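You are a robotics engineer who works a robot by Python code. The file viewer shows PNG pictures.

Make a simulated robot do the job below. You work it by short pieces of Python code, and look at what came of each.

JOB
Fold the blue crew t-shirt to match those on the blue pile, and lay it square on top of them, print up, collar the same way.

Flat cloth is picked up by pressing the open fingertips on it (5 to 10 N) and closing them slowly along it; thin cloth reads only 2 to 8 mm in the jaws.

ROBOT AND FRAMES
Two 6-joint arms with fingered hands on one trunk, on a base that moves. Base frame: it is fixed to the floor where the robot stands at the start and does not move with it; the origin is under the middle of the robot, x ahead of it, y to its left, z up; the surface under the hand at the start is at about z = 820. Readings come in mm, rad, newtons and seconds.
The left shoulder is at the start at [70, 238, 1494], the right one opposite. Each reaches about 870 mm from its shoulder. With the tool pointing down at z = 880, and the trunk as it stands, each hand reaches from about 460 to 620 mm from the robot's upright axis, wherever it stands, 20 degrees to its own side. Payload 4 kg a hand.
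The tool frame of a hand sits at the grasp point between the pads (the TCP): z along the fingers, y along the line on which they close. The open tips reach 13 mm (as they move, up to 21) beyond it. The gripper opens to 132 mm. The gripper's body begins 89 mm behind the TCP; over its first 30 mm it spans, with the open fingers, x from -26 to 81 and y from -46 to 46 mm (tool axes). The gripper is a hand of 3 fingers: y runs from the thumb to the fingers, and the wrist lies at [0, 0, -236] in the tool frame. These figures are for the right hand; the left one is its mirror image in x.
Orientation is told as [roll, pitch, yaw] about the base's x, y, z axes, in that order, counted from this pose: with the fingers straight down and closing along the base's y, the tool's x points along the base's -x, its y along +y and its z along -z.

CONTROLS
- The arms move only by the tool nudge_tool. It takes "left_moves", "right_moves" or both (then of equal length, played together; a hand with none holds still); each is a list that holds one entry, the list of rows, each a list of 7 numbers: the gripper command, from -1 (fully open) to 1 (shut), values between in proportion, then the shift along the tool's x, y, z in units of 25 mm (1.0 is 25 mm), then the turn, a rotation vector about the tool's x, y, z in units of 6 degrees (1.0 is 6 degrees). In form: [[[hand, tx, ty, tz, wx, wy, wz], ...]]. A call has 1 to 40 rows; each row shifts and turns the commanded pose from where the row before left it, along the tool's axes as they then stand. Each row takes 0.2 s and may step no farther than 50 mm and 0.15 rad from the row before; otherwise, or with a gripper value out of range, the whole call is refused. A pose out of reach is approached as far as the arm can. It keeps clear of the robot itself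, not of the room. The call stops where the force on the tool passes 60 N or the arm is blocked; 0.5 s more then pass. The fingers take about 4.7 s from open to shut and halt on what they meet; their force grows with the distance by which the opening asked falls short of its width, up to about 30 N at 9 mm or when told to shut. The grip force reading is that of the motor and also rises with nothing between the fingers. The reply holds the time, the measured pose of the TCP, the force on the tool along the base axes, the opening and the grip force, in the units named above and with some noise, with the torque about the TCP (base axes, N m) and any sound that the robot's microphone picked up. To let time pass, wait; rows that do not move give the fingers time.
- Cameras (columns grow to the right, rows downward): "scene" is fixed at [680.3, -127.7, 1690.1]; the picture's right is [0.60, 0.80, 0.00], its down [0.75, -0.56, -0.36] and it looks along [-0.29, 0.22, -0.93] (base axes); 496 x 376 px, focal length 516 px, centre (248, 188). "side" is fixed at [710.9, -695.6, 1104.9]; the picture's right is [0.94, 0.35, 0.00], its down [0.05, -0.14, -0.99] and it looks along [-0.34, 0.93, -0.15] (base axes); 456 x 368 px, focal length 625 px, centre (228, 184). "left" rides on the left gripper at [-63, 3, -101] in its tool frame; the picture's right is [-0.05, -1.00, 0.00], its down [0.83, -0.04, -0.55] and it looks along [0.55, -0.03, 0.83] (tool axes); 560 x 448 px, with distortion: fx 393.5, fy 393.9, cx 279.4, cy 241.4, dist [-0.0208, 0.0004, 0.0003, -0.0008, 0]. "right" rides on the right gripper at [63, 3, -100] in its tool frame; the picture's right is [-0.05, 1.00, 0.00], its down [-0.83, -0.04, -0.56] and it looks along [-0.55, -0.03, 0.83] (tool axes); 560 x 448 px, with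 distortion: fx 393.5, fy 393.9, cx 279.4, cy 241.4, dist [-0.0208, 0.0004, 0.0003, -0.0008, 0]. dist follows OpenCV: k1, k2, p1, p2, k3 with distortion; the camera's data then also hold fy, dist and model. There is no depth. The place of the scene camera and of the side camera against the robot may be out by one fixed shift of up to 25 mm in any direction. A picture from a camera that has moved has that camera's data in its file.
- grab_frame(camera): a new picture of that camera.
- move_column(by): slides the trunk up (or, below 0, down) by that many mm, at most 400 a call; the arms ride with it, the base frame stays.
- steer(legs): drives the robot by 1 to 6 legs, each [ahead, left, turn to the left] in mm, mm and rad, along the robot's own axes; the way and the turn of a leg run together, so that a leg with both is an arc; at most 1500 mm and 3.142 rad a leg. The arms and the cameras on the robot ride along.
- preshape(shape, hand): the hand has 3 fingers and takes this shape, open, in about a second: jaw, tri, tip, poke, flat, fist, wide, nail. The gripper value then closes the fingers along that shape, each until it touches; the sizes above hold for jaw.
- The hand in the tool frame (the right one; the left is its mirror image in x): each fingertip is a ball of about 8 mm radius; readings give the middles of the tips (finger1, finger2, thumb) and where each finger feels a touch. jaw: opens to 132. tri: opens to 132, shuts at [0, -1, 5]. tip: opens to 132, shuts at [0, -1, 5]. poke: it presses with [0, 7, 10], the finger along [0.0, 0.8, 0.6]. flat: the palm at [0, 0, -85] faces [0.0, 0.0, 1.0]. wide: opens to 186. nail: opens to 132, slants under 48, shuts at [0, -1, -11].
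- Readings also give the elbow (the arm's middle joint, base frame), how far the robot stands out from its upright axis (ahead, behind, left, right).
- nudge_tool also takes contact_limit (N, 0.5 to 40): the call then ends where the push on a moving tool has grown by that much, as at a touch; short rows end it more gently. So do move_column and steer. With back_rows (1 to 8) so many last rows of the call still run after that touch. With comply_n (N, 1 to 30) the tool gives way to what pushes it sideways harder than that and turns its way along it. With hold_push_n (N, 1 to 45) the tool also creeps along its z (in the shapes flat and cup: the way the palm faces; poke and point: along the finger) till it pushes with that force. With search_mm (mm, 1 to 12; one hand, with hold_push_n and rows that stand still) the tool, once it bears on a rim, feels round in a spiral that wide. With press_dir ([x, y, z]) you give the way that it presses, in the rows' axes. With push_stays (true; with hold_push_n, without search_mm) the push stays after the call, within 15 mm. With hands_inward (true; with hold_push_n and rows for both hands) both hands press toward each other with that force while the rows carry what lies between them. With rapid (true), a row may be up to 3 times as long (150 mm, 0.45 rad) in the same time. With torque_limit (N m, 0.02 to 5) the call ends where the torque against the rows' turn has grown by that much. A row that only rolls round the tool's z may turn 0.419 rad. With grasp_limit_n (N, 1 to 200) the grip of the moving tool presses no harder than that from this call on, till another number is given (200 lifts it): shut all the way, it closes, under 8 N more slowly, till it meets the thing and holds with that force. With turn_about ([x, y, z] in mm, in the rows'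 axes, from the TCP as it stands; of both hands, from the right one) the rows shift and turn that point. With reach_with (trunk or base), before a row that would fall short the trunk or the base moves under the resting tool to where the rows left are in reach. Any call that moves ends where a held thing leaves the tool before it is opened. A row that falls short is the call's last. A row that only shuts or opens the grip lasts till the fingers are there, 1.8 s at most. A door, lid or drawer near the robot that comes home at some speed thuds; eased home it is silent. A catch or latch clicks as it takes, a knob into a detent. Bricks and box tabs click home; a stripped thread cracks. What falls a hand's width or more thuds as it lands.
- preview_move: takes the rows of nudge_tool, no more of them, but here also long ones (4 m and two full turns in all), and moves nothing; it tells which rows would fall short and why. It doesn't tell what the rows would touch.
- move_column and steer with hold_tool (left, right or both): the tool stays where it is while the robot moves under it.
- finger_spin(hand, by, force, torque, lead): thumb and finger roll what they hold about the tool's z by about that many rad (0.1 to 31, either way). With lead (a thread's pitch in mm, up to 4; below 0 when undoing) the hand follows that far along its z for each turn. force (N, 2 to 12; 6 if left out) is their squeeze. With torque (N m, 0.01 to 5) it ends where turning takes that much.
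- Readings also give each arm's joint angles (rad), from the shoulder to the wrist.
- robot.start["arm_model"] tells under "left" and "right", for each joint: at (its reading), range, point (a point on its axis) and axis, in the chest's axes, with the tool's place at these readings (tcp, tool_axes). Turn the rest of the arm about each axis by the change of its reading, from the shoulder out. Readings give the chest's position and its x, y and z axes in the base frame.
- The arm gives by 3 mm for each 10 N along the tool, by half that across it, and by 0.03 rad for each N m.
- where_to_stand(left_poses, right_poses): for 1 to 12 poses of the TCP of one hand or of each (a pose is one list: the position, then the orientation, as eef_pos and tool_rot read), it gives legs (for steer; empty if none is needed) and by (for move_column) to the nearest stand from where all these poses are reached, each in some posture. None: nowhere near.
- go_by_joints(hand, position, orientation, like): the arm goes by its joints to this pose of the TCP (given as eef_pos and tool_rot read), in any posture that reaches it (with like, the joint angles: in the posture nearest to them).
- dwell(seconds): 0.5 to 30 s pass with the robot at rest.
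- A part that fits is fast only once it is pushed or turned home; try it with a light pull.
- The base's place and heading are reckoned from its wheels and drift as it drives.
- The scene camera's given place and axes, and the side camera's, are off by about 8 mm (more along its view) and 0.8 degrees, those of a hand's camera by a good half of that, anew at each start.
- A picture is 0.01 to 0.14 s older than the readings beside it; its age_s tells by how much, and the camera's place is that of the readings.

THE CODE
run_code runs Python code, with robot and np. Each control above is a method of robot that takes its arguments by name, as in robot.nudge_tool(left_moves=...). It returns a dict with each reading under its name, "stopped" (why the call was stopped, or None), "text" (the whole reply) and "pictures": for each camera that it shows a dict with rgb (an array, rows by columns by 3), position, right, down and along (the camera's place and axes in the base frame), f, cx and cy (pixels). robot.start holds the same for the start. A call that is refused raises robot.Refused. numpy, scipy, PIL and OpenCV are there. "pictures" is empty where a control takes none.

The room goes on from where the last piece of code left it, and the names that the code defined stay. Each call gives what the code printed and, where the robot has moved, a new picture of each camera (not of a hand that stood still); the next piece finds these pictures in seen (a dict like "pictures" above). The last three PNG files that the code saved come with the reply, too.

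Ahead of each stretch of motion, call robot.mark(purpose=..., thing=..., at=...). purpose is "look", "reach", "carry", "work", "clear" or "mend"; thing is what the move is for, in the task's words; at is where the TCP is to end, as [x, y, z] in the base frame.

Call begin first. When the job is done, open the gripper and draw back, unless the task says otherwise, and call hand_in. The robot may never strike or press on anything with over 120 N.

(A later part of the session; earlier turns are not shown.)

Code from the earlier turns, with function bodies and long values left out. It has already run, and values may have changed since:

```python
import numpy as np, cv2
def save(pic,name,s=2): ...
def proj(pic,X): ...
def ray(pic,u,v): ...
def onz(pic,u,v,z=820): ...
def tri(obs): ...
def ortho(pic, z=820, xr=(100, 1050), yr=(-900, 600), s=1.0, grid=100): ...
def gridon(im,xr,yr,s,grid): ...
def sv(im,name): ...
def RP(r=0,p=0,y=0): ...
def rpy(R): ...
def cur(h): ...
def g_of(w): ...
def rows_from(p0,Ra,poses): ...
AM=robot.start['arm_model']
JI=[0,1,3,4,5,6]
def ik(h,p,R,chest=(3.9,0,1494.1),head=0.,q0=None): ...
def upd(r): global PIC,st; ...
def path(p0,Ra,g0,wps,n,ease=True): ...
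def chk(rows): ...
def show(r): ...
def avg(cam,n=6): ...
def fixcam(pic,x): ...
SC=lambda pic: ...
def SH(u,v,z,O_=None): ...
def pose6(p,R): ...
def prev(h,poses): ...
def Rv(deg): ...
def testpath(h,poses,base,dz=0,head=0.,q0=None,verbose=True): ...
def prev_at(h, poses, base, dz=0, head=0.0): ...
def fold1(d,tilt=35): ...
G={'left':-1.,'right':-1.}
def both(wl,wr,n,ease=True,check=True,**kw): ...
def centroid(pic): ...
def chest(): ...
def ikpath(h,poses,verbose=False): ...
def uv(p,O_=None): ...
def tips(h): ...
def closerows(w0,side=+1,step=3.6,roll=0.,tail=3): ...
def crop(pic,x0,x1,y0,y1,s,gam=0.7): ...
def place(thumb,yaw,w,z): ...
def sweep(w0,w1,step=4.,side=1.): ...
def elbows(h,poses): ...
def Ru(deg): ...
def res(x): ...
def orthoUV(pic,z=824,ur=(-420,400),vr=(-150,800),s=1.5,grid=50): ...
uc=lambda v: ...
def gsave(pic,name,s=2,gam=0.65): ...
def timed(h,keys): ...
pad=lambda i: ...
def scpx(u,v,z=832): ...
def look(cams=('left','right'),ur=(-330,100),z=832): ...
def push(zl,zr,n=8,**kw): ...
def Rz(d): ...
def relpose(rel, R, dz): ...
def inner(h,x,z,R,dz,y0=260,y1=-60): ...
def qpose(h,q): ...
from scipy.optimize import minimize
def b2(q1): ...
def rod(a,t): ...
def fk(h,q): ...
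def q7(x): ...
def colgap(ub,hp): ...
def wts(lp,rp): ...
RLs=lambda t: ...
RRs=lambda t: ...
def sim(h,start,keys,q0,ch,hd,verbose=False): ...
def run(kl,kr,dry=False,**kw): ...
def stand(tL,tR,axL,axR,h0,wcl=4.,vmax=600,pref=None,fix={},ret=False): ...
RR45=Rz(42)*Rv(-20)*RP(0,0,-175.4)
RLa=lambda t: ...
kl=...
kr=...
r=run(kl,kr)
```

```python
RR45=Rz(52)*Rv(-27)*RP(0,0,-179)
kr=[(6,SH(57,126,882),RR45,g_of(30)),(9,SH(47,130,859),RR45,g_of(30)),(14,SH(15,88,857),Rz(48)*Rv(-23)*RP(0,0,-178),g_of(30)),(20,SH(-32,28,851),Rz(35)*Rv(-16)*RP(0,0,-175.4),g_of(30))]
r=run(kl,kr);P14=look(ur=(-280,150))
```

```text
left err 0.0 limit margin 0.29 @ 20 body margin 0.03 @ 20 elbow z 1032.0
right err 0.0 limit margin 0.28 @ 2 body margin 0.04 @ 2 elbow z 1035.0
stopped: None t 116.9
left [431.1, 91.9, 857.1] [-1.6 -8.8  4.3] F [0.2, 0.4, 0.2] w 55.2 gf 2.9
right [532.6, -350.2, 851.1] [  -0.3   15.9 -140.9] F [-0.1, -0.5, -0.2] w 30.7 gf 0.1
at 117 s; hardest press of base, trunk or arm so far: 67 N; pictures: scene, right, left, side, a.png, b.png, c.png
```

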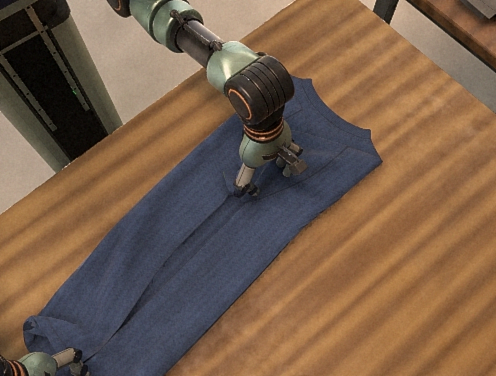

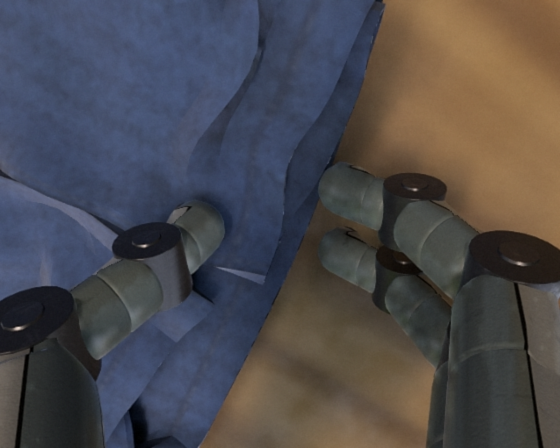

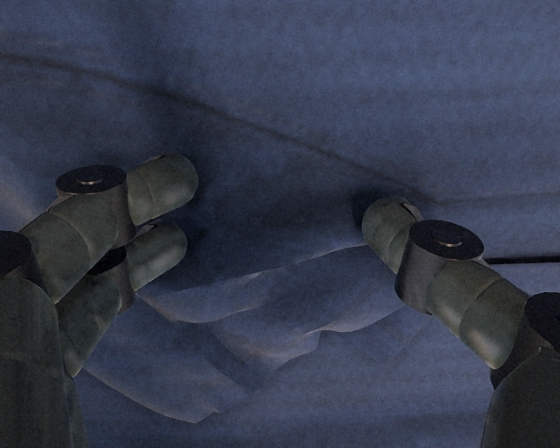

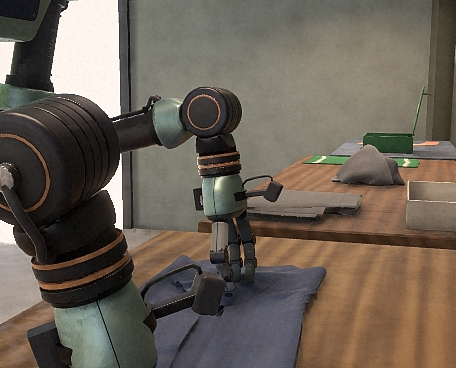

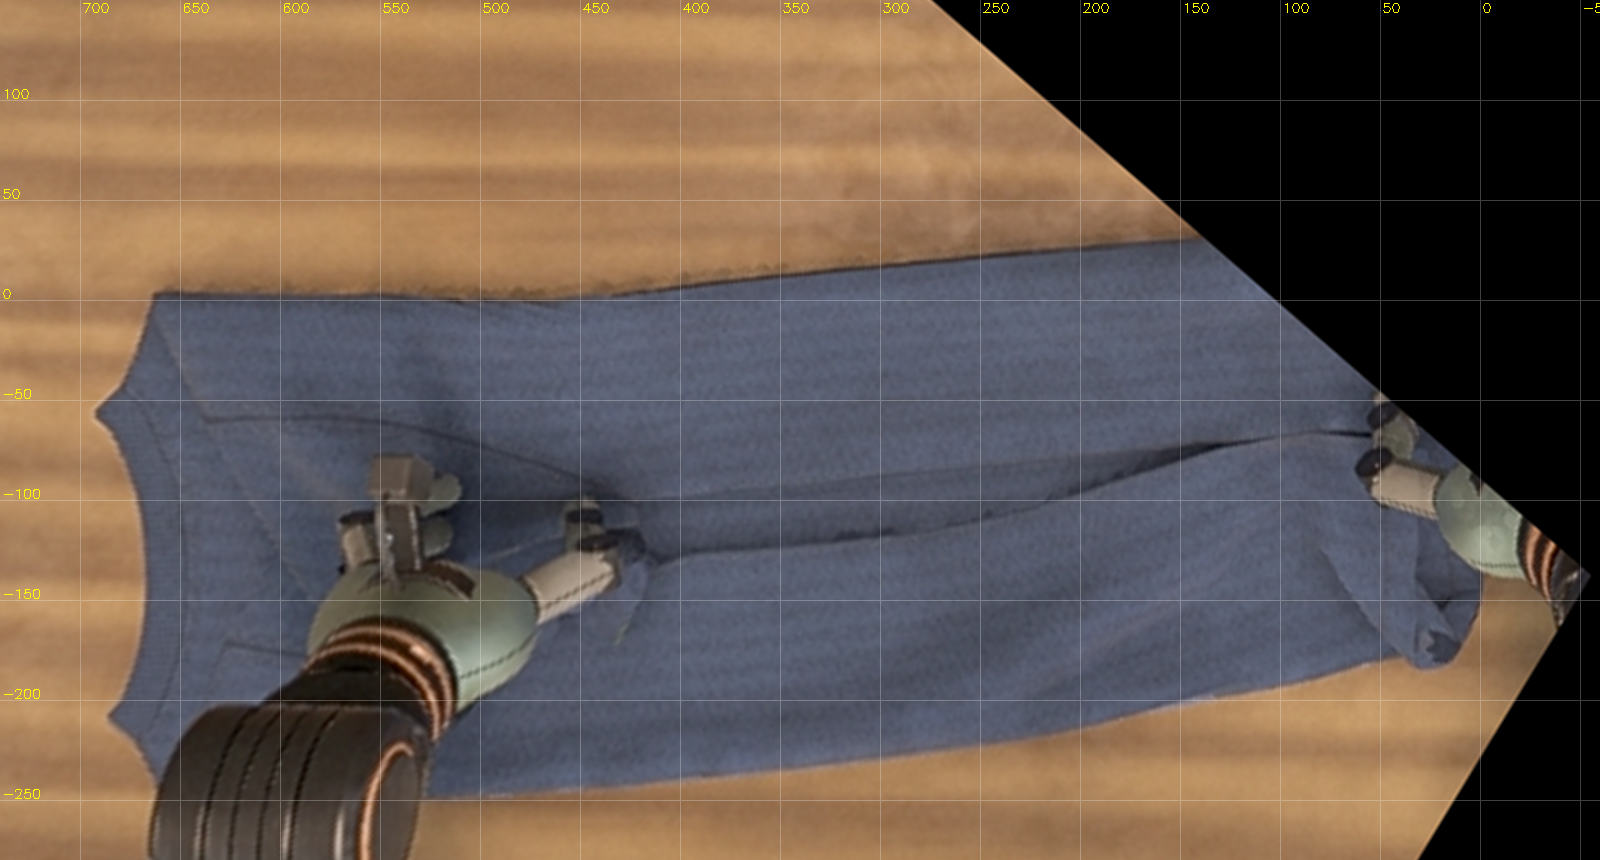

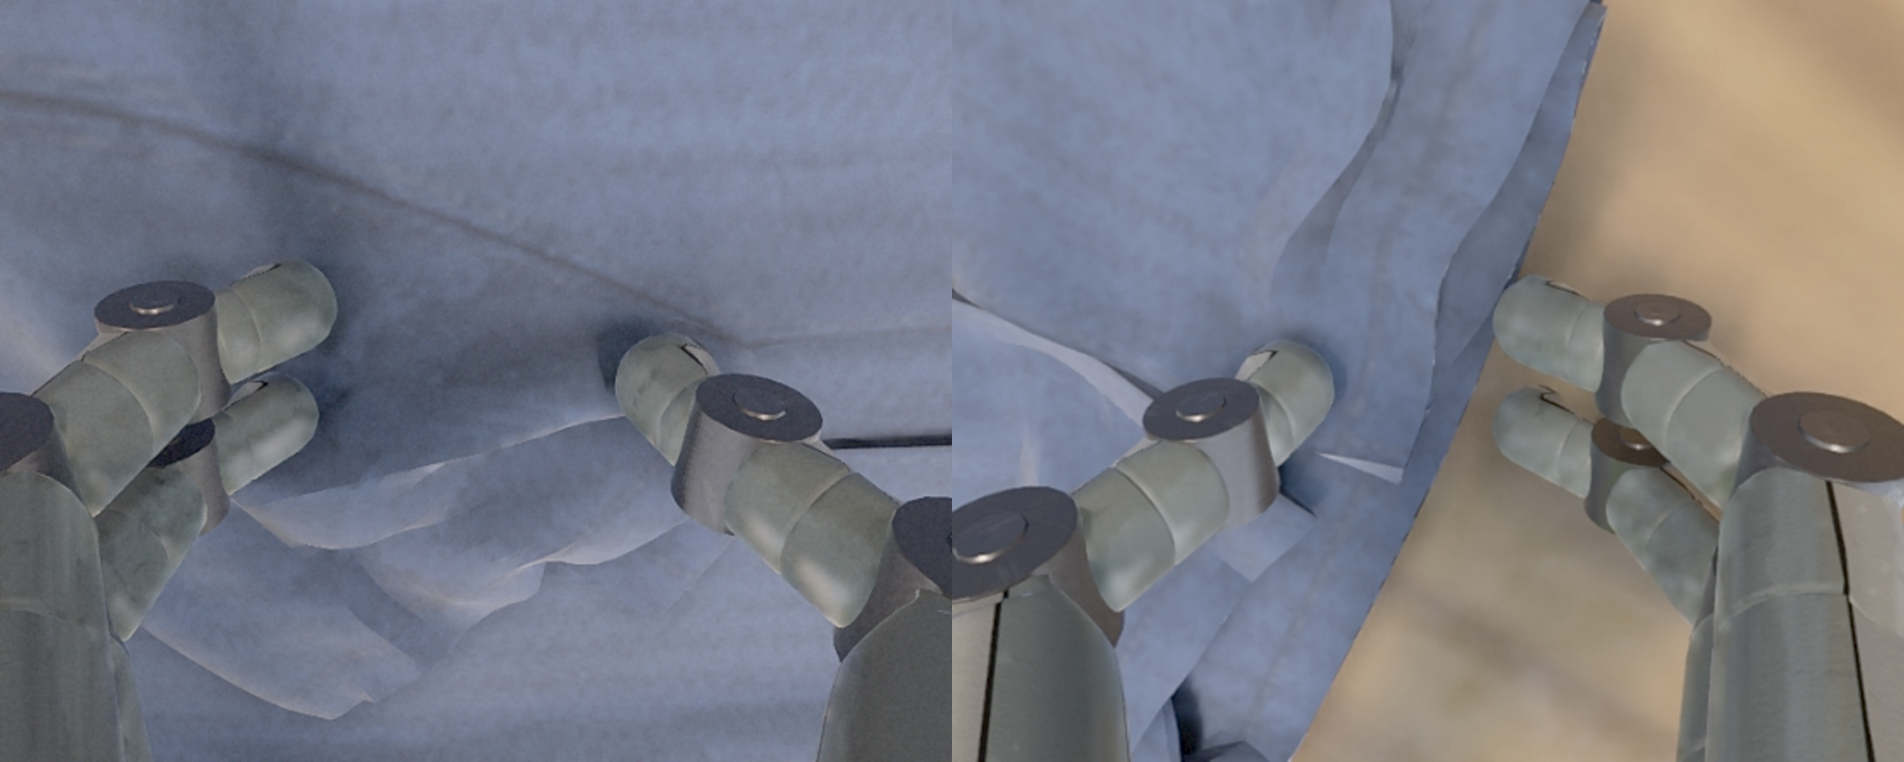

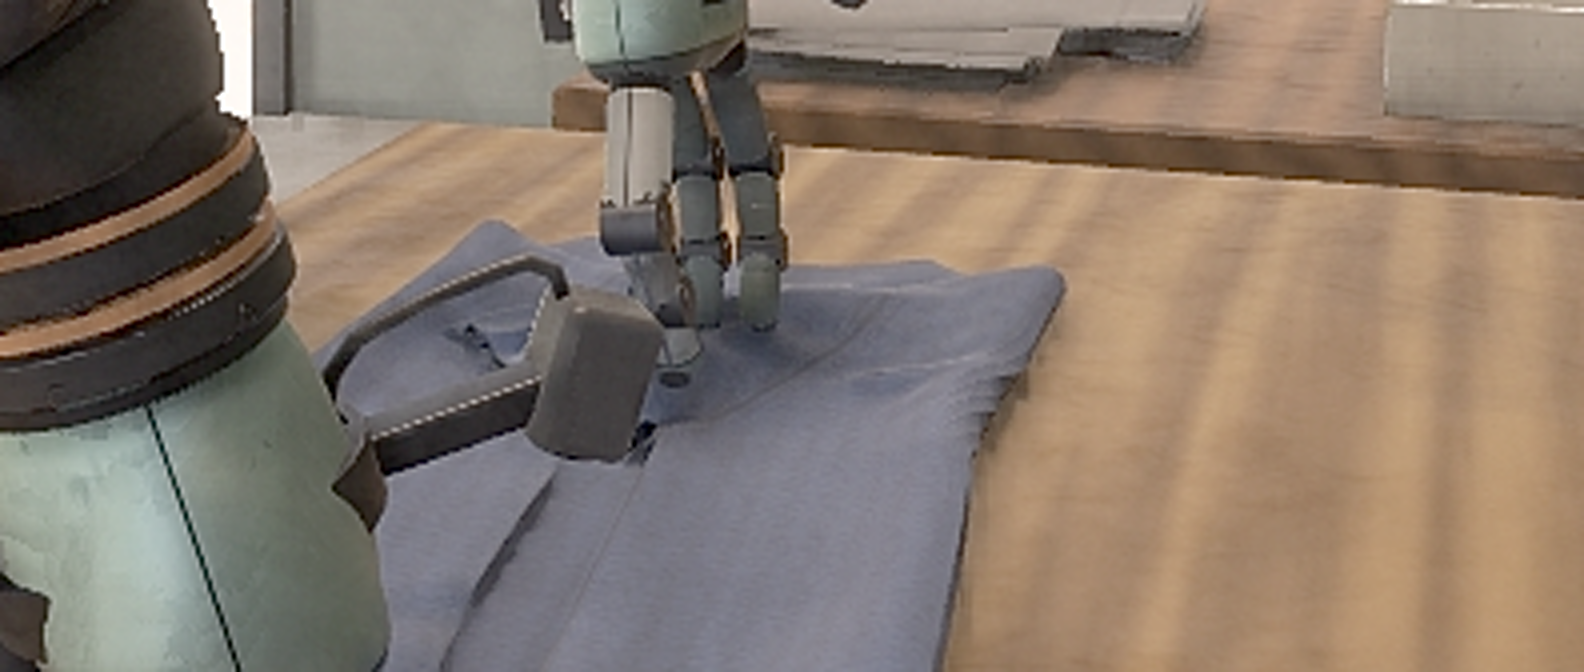

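```python
pL,RL=cur('left');pR,RR=cur('right');G['left']=g_of(56)
RLn=Rv(-3)*RP(0,0,7);RRn=Rz(22)*Rv(-13)*RP(0,0,-175.4)
kl=[(3,SH(-100,480,880),RLa(8),g_of(62)),(8,SH(-175,505,888),Rv(-5)*RP(0,0,6),g_of(82)),(12,SH(-218,515,874),RLn,g_of(92))]
kr=[(3,SH(-42,26,870),Rz(33)*Rv(-16)*RP(0,0,-175.4),g_of(40)),(8,SH(-100,60,882),Rz(25)*Rv(-14)*RP(0,0,-175.4),g_of(62)),(12,SH(-135,78,874),RRn,g_of(76))]
robot.mark(purpose='mend',thing='blue t-shirt: roll the near crease outward to the right width',at=SH(-260,515,846).round().tolist())
r=run(kl,kr);P15=look(ur=(-330,100))
```

```text
left err 0.0 limit margin 0.13 @ 11 body margin 0.03 @ 2 elbow z 1037.0
right err 0.0 limit margin 0.25 @ 12 body margin -0.01 @ 12 elbow z 1032.0
stopped: None t 120.8
left [310.0, 118.8, 874.7] [ 0.2 -2.9  6.9] F [-0.1, 0.2, 0.1] w 91.9 gf 0.0
right [426.6, -309.9, 874.7] [   0.    13.1 -153. ] F [0.0, -0.4, -0.2] w 75.6 gf 0.0
at 121 s; hardest press of base, trunk or arm so far: 67 N; pictures: scene, right, left, side, a.png, b.png, c.png
```

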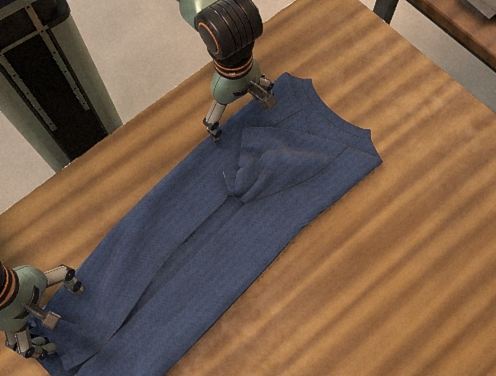

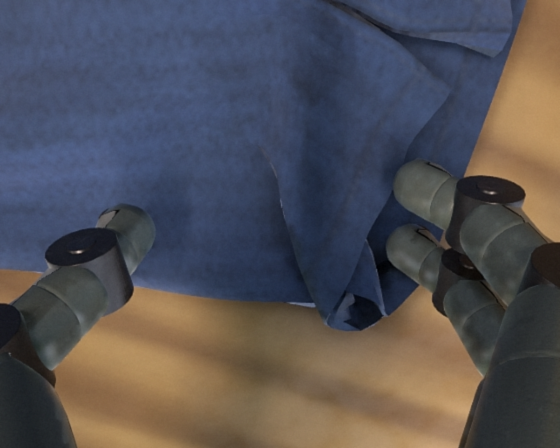

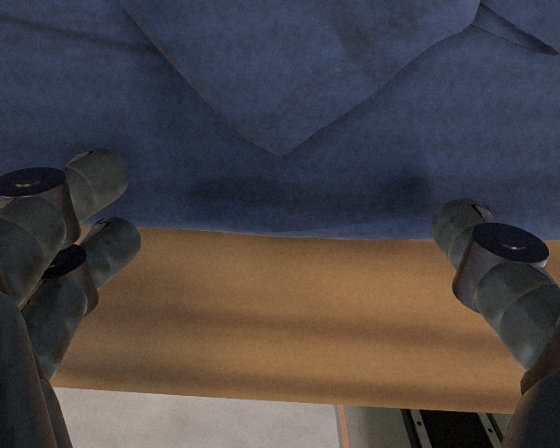

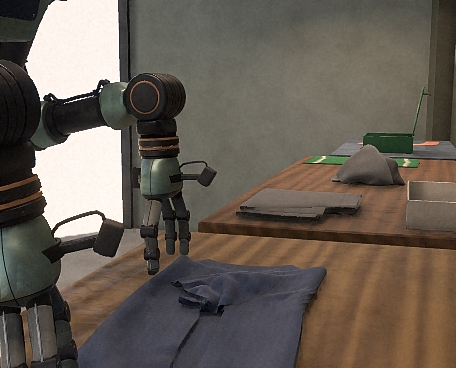

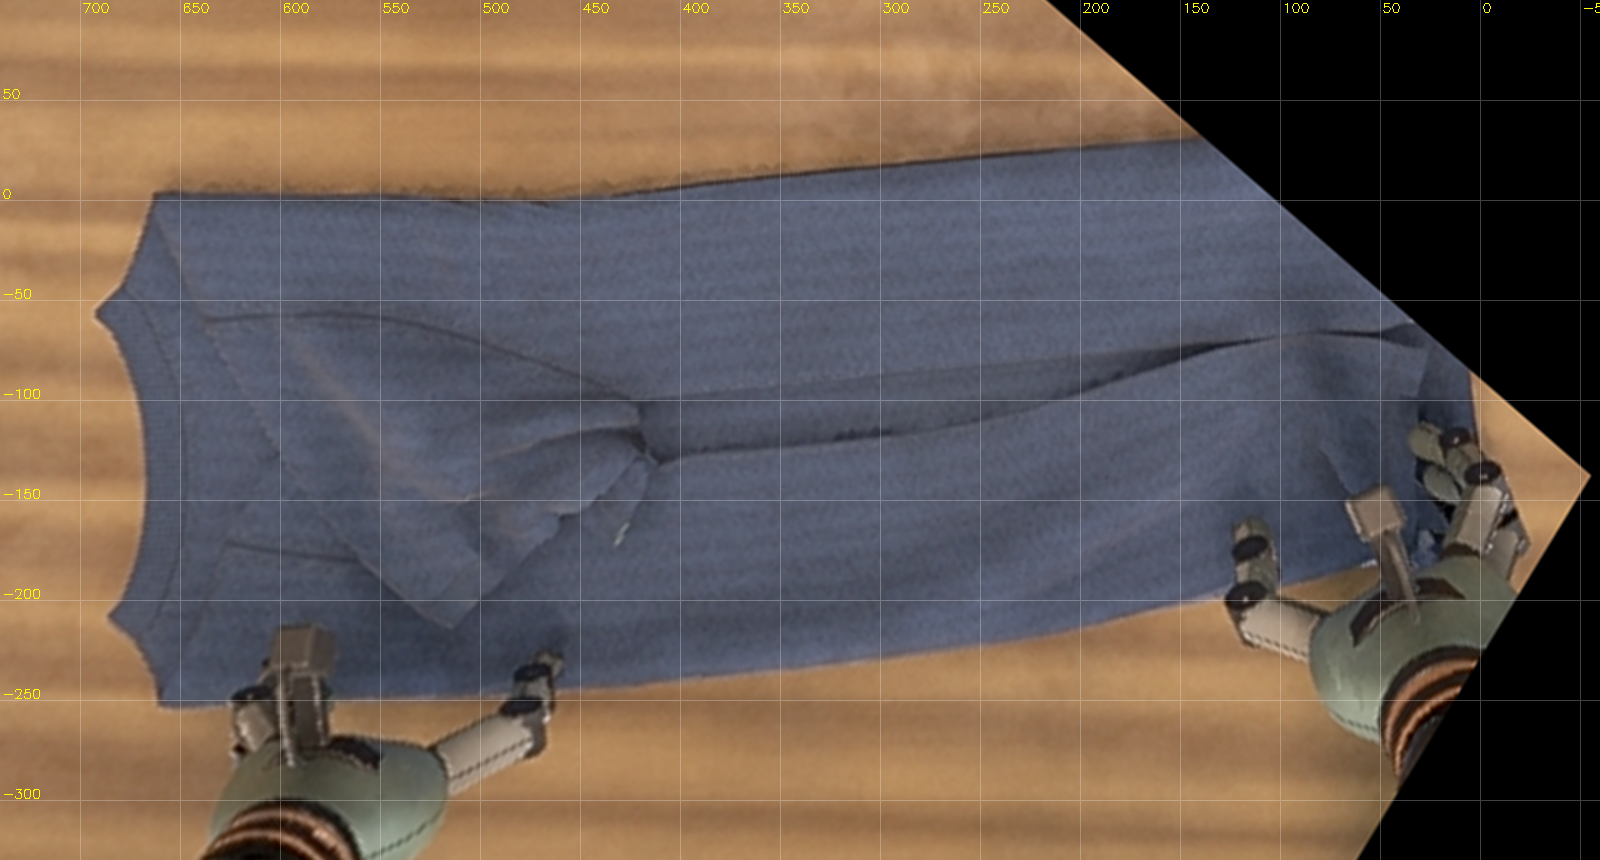

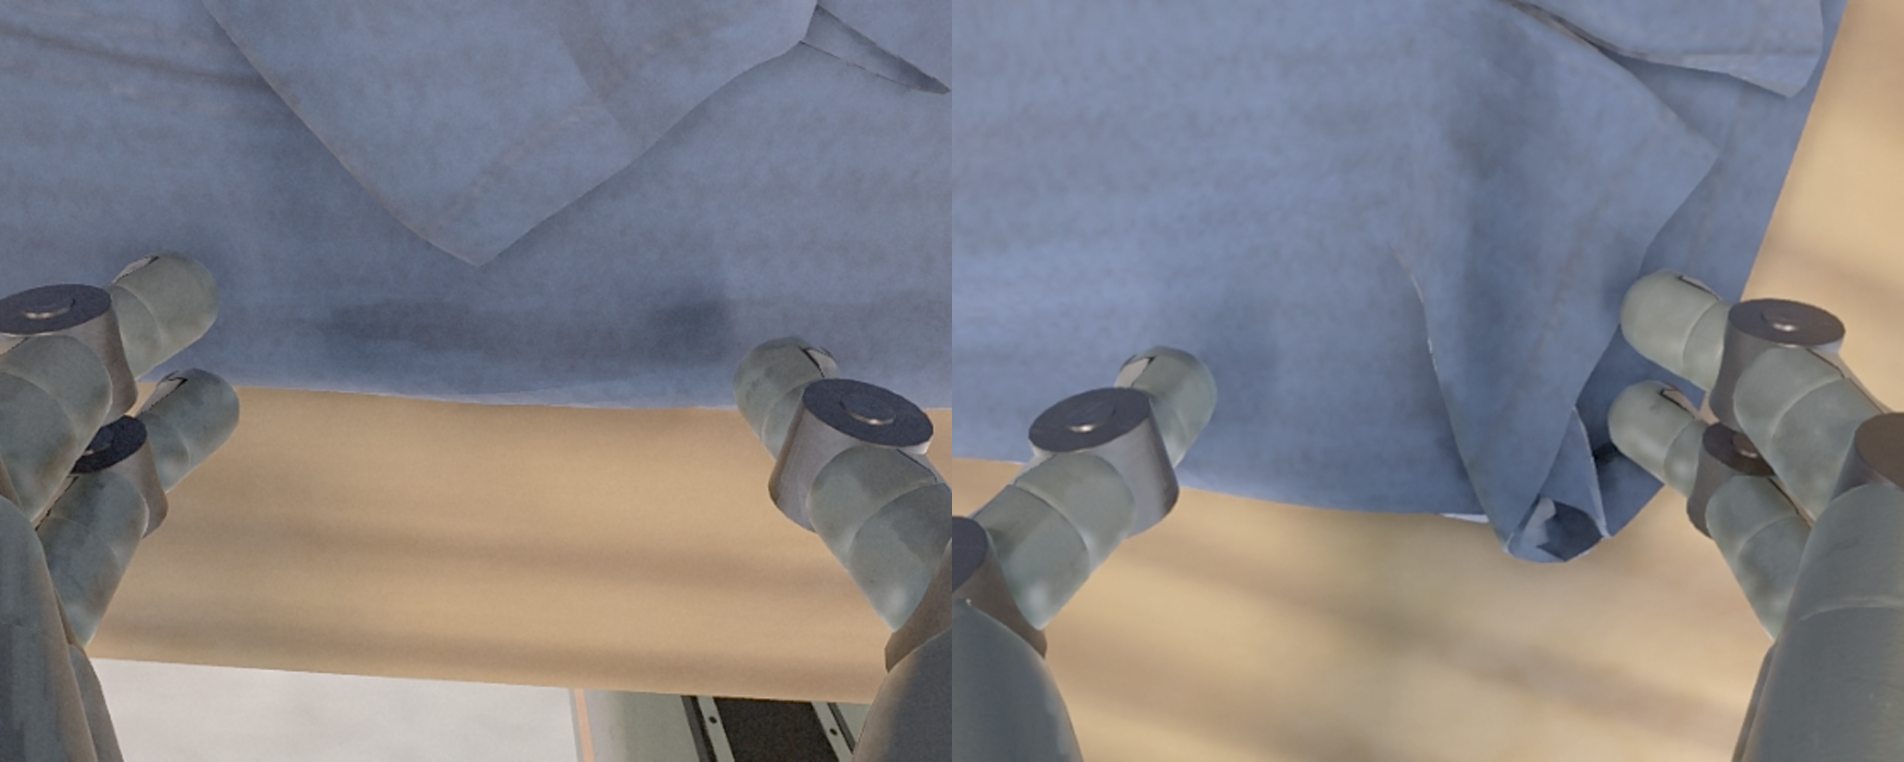

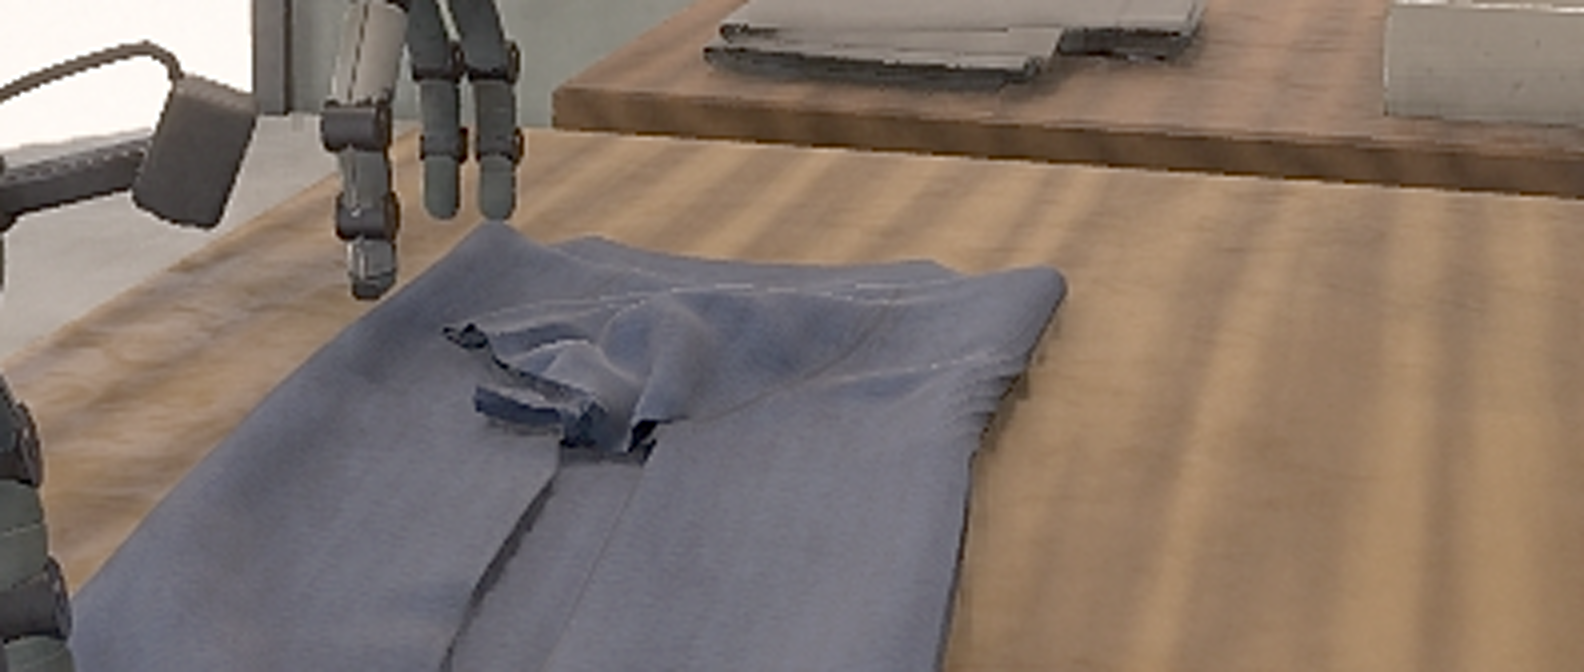

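```python
RRm=Rz(27)*Rv(-18)*RP(0,0,-177)
kl=[(4,SH(-222,515,845),RLn,g_of(92)),(6,SH(-228,515,844.5),RLn,g_of(92)),(12,SH(-256,515,844.5),RLn,g_of(92))]
kr=[(4,SH(-138,74,848),RRm,g_of(76)),(6,SH(-148,72,847),RRm,g_of(76)),(12,SH(-200,62,846),Rz(29)*Rv(-20)*RP(0,0,-179),g_of(76))]
r=run(kl,kr);P15=look(ur=(-330,100))
```

```text
left err 0.0 limit margin 0.16 @ 12 body margin 0.11 @ 12 elbow z 1071.0
right err 0.0 limit margin 0.26 @ 12 body margin 0.03 @ 1 elbow z 1042.0
stopped: None t 124.2
left [270.4, 116.8, 844.6] [-0.1 -3.2  6.9] F [-0.1, 0.3, 0.2] w 92.2 gf 0.1
right [363.6, -331.3, 845.3] [  -1.2   20.  -150.5] F [0.0, -0.2, 0.1] w 75.6 gf 0.2
at 124 s; hardest press of base, trunk or arm so far: 67 N; pictures: scene, right, left, side, a.png, b.png, c.png
```

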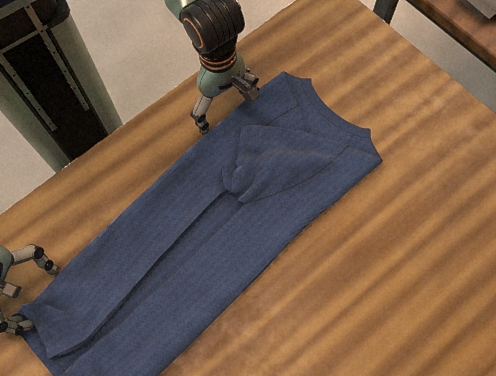

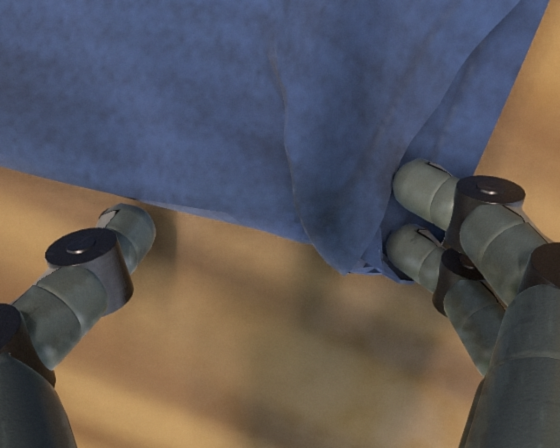

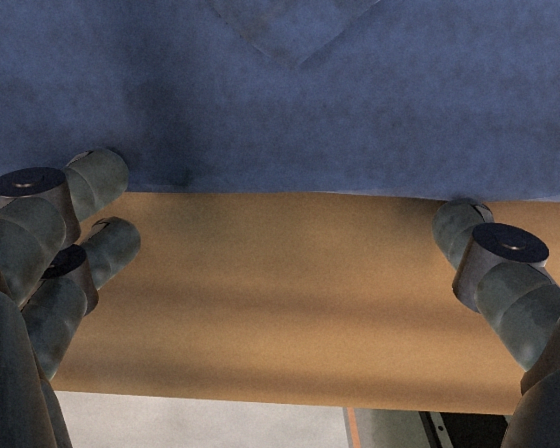

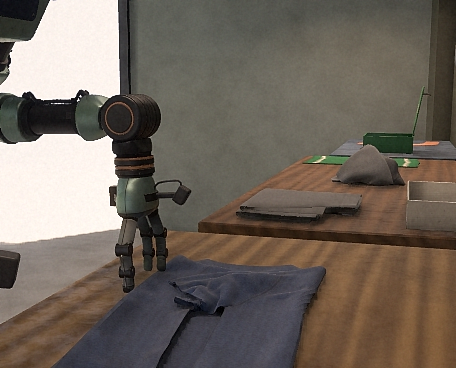

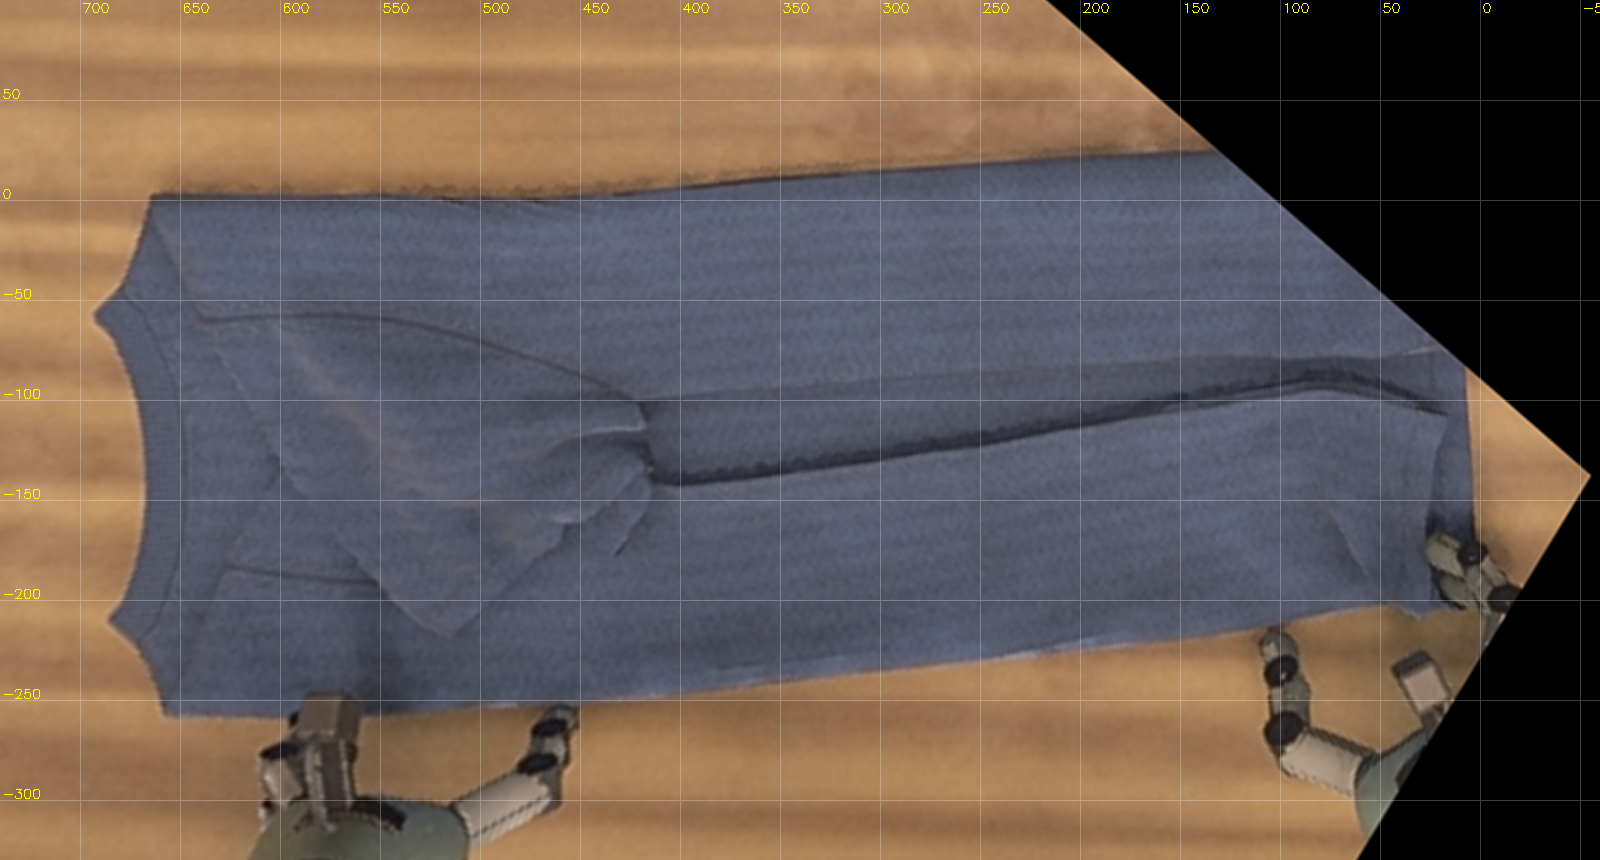

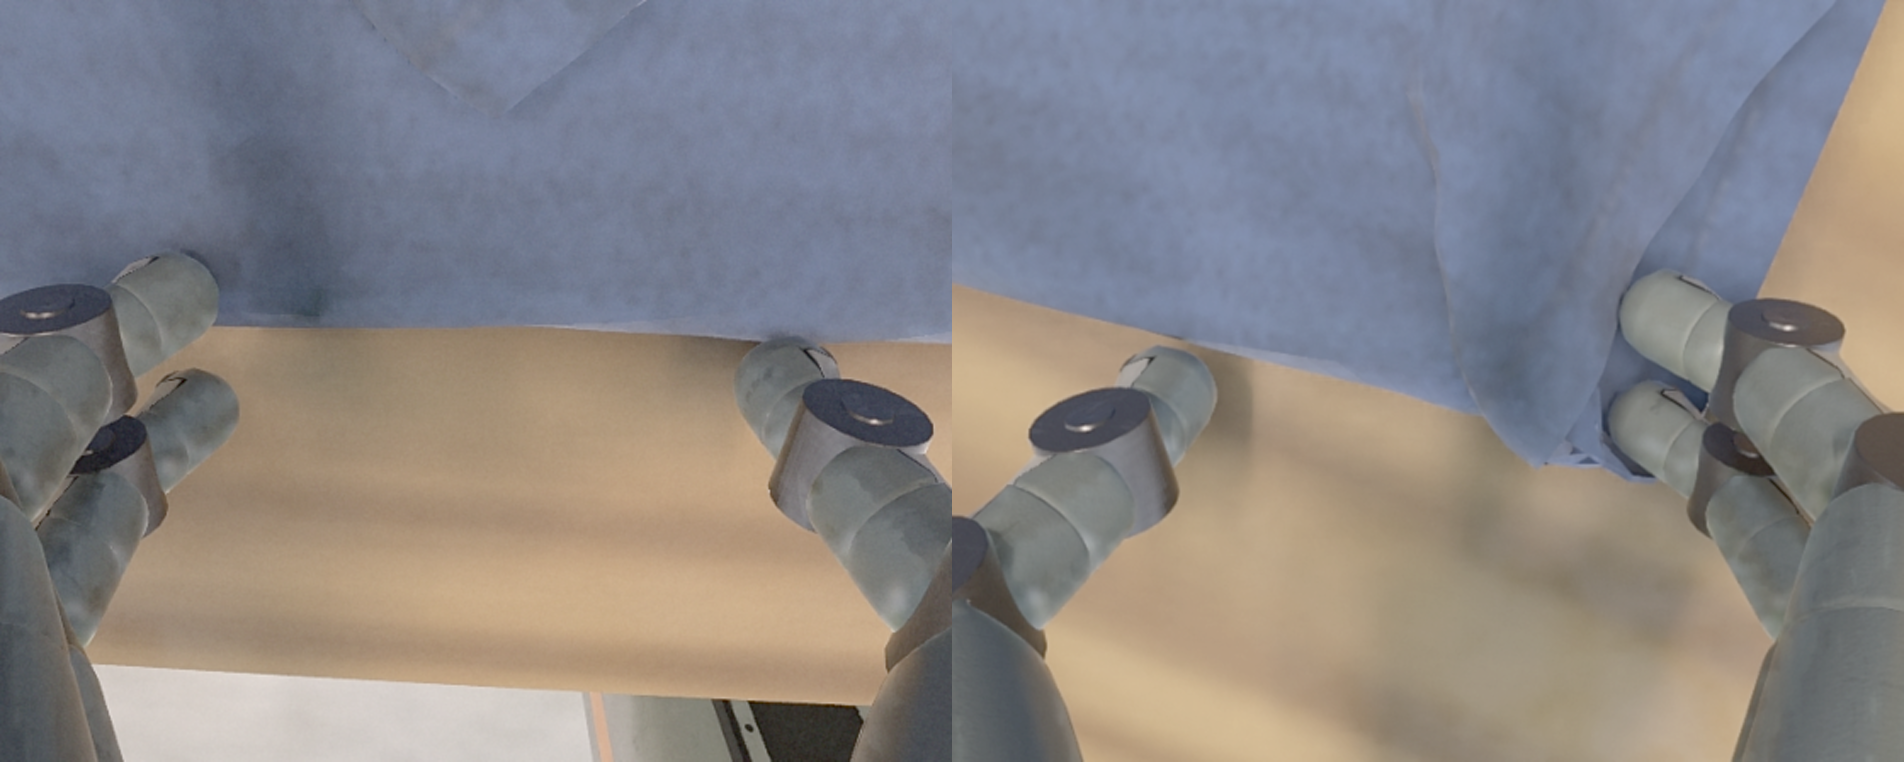

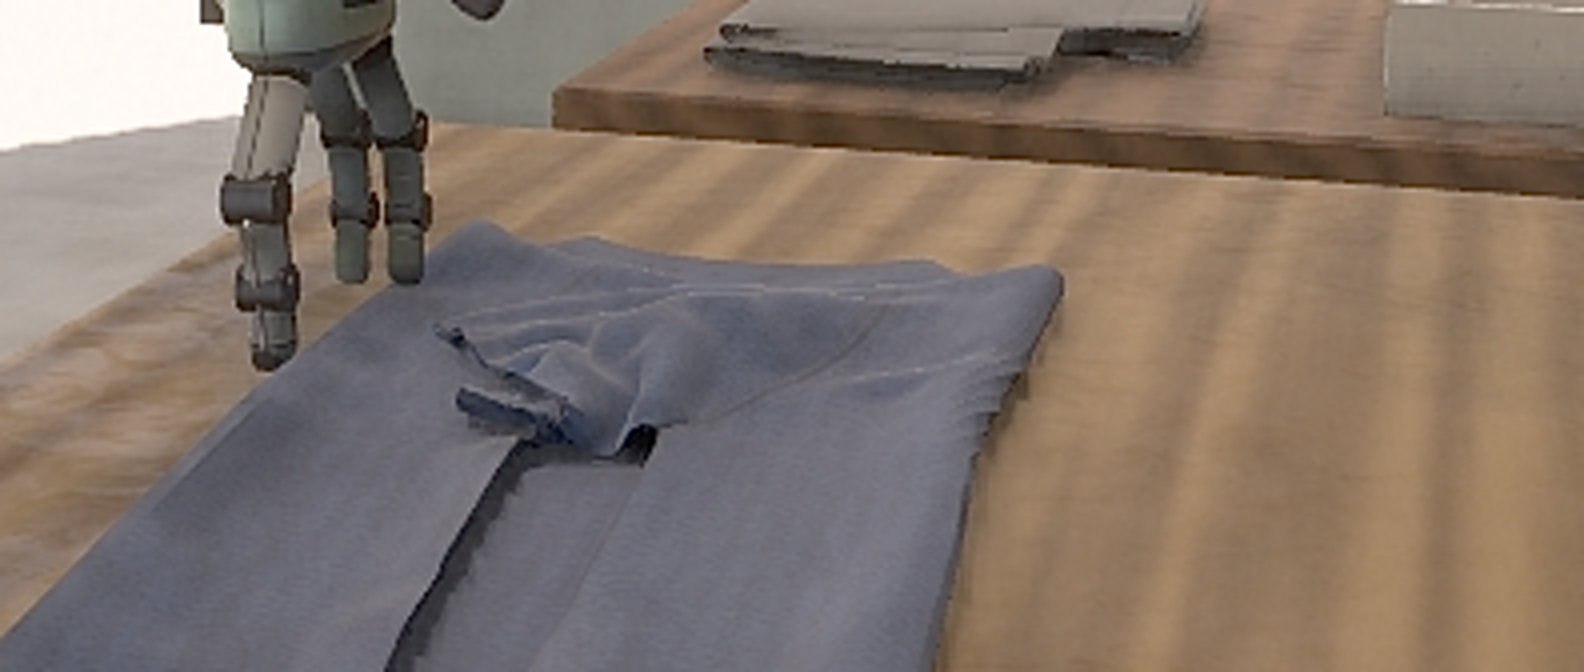

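```python
def strip(hem,al):
    a=np.radians(al);d=np.array([np.cos(a),np.sin(a)]);n=np.array([-d[1],d[0]]);return lambda s,t,z:np.r_[np.array(hem)+d*s+n*t,z],d,n
for hem,al in [((-89,5),3.4),((-184,5),3.4),((-85,5),13)]:
    f,d,n=strip(hem,al);print('=== hem',hem,'turn',al,'collar near corner',f(-130,655,0).round())
    for fx in (dict(u=-610),):
        print('B');stand(f(98,35,842),f(-98,35,842),(*d,-.1),(*-d,-.1),-0.6,vmax=1200,fix=fx)
        print('C');stand(f(100,355,845),f(-100,355,845),(*-n,-.1),(*-n,-.1),-0.6,vmax=1200,fix=fx)
```

```text
=== hem (-89, 5) turn 3.4 collar near corner [-258.  651.    0.]
B
True 0.163 base u,v -610 485 head -46 dz -350
    left z [-0.01 -0.27 -0.96] y [ 0.99  0.12 -0.05] q [ 1.26 -0.08  0.38  0.16 -1.45  1.  ]
    right z [ 0.05  0.26 -0.96] y [-0.99 -0.08 -0.08] q [ 1.06 -0.32  0.74  0.1  -1.9   2.56]
C
True 0.286 base u,v -610 821 head -47 dz -336
    left z [ 0.33 -0.06 -0.94] y [-0.12 -0.99  0.03] q [ 1.22 -0.26  0.38 -0.35 -1.4  -0.61]
    right z [-0.04  0.19 -0.98] y [ 0.05 -0.98 -0.19] q [ 1.06 -0.32  0.71 -0.01 -1.93  1.  ]
=== hem (-184, 5) turn 3.4 collar near corner [-353.  651.    0.]
B
True 0.072 base u,v -610 572 head -57 dz -350
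    left z [-0.05 -0.17 -0.98] y [ 0.99  0.08 -0.07] q [ 1.27 -0.09  0.38  0.1  -1.53  1.17]
    right z [ 0.07  0.17 -0.98] y [-0.99 -0.07 -0.08] q [ 1.06 -0.32  0.75  0.02 -1.89  2.36]
C
True 0.152 base u,v -610 897 head -58 dz -350
    left z [ 0.19 -0.02 -0.98] y [-0.03 -1.    0.02] q [ 1.26 -0.2   0.38 -0.23 -1.57 -0.41]
    right z [ 0.04  0.17 -0.98] y [ 0.07 -0.98 -0.17] q [ 1.06 -0.32  0.76  0.   -1.93  0.78]
=== hem (-85, 5) turn 13 collar near corner [-359.  614.    0.]
B
True 0.08 base u,v -610 484 head -46 dz -350
    left z [-0.01 -0.19 -0.98] y [ 0.97  0.25 -0.06] q [ 1.26 -0.09  0.38  0.11 -1.51  1.15]
    right z [ 0.04  0.18 -0.98] y [-0.97 -0.24 -0.08] q [ 1.06 -0.32  0.75  0.02 -1.89  2.39]
C
True 0.092 base u,v -610 848 head -53 dz -350
    left z [ 0.11  0.02 -0.99] y [ 0.18 -0.98 -0.  ] q [ 1.27 -0.18  0.38 -0.16 -1.63 -0.3 ]
    right z [ 0.02  0.16 -0.99] y [ 0.23 -0.96 -0.15] q [ 1.06 -0.32  0.76 -0.02 -1.93  0.69]
at 124 s; hardest press of base, trunk or arm so far: 67 N; pictures: none, as the robot has not moved
```

```python
pL,RL=cur('left');RLv=RP(0,0,8);g9=g_of(92)
robot.mark(purpose='work',thing='blue t-shirt: slide the collar end nearer',at=SH(-310,510,840).round().tolist())
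r=run([(2,SH(-254,515,858),RLn,g9),(5,SH(-226,512,858),RLv,g9),(8,SH(-226,512,842),RLv,g9)],None)
def slide(h,p1,R1,n,pre=0):
    p,R=cur(h);p1=np.r_[p1[:2],p[2]];dR=Rz(np.degrees((R1*R.inv()).as_rotvec()[2]))
    return [[G[h],0,0,0,0,0,0]]*pre+rows_from(p,R,path(p,R,G[h],[(p1,dR*R,G[h])],n))
r=push(slide('left',SH(-256,511,0),Rz(3.5)*RLv,5,pre=5),None,3)
P15=look(cams=('left',),ur=(-380,60))
```

```text
left err 0.0 limit margin 0.12 @ 2 body margin 0.11 @ 1 elbow z 1068.0
stopped: None t 126.1
left [302.3, 116.0, 841.9] [-0.3 -0.2  8.1] F [-0.1, 0.2, 0.3] w 92.2 gf 0.0
right [364.0, -331.3, 845.2] [  -1.3   20.  -150.5] F [0.1, -0.4, -0.3] w 75.6 gf 0.1
stopped: None t 128.6
left [271.3, 112.5, 837.8] [ 0.  -0.1 11.5] F [1.3, 0.2, 3.2] w 91.2 gf 0.1
right [363.8, -331.5, 845.2] [  -1.3   20.  -150.5] F [0.0, -0.2, -0.2] w 75.6 gf 0.1
torque [0.07, -0.01, -0.06] [0.03, -0.02, 0.02]
at 129 s; hardest press of base, trunk or arm so far: 67 N; pictures: scene, left, side, a.png, b.png, c.png
```

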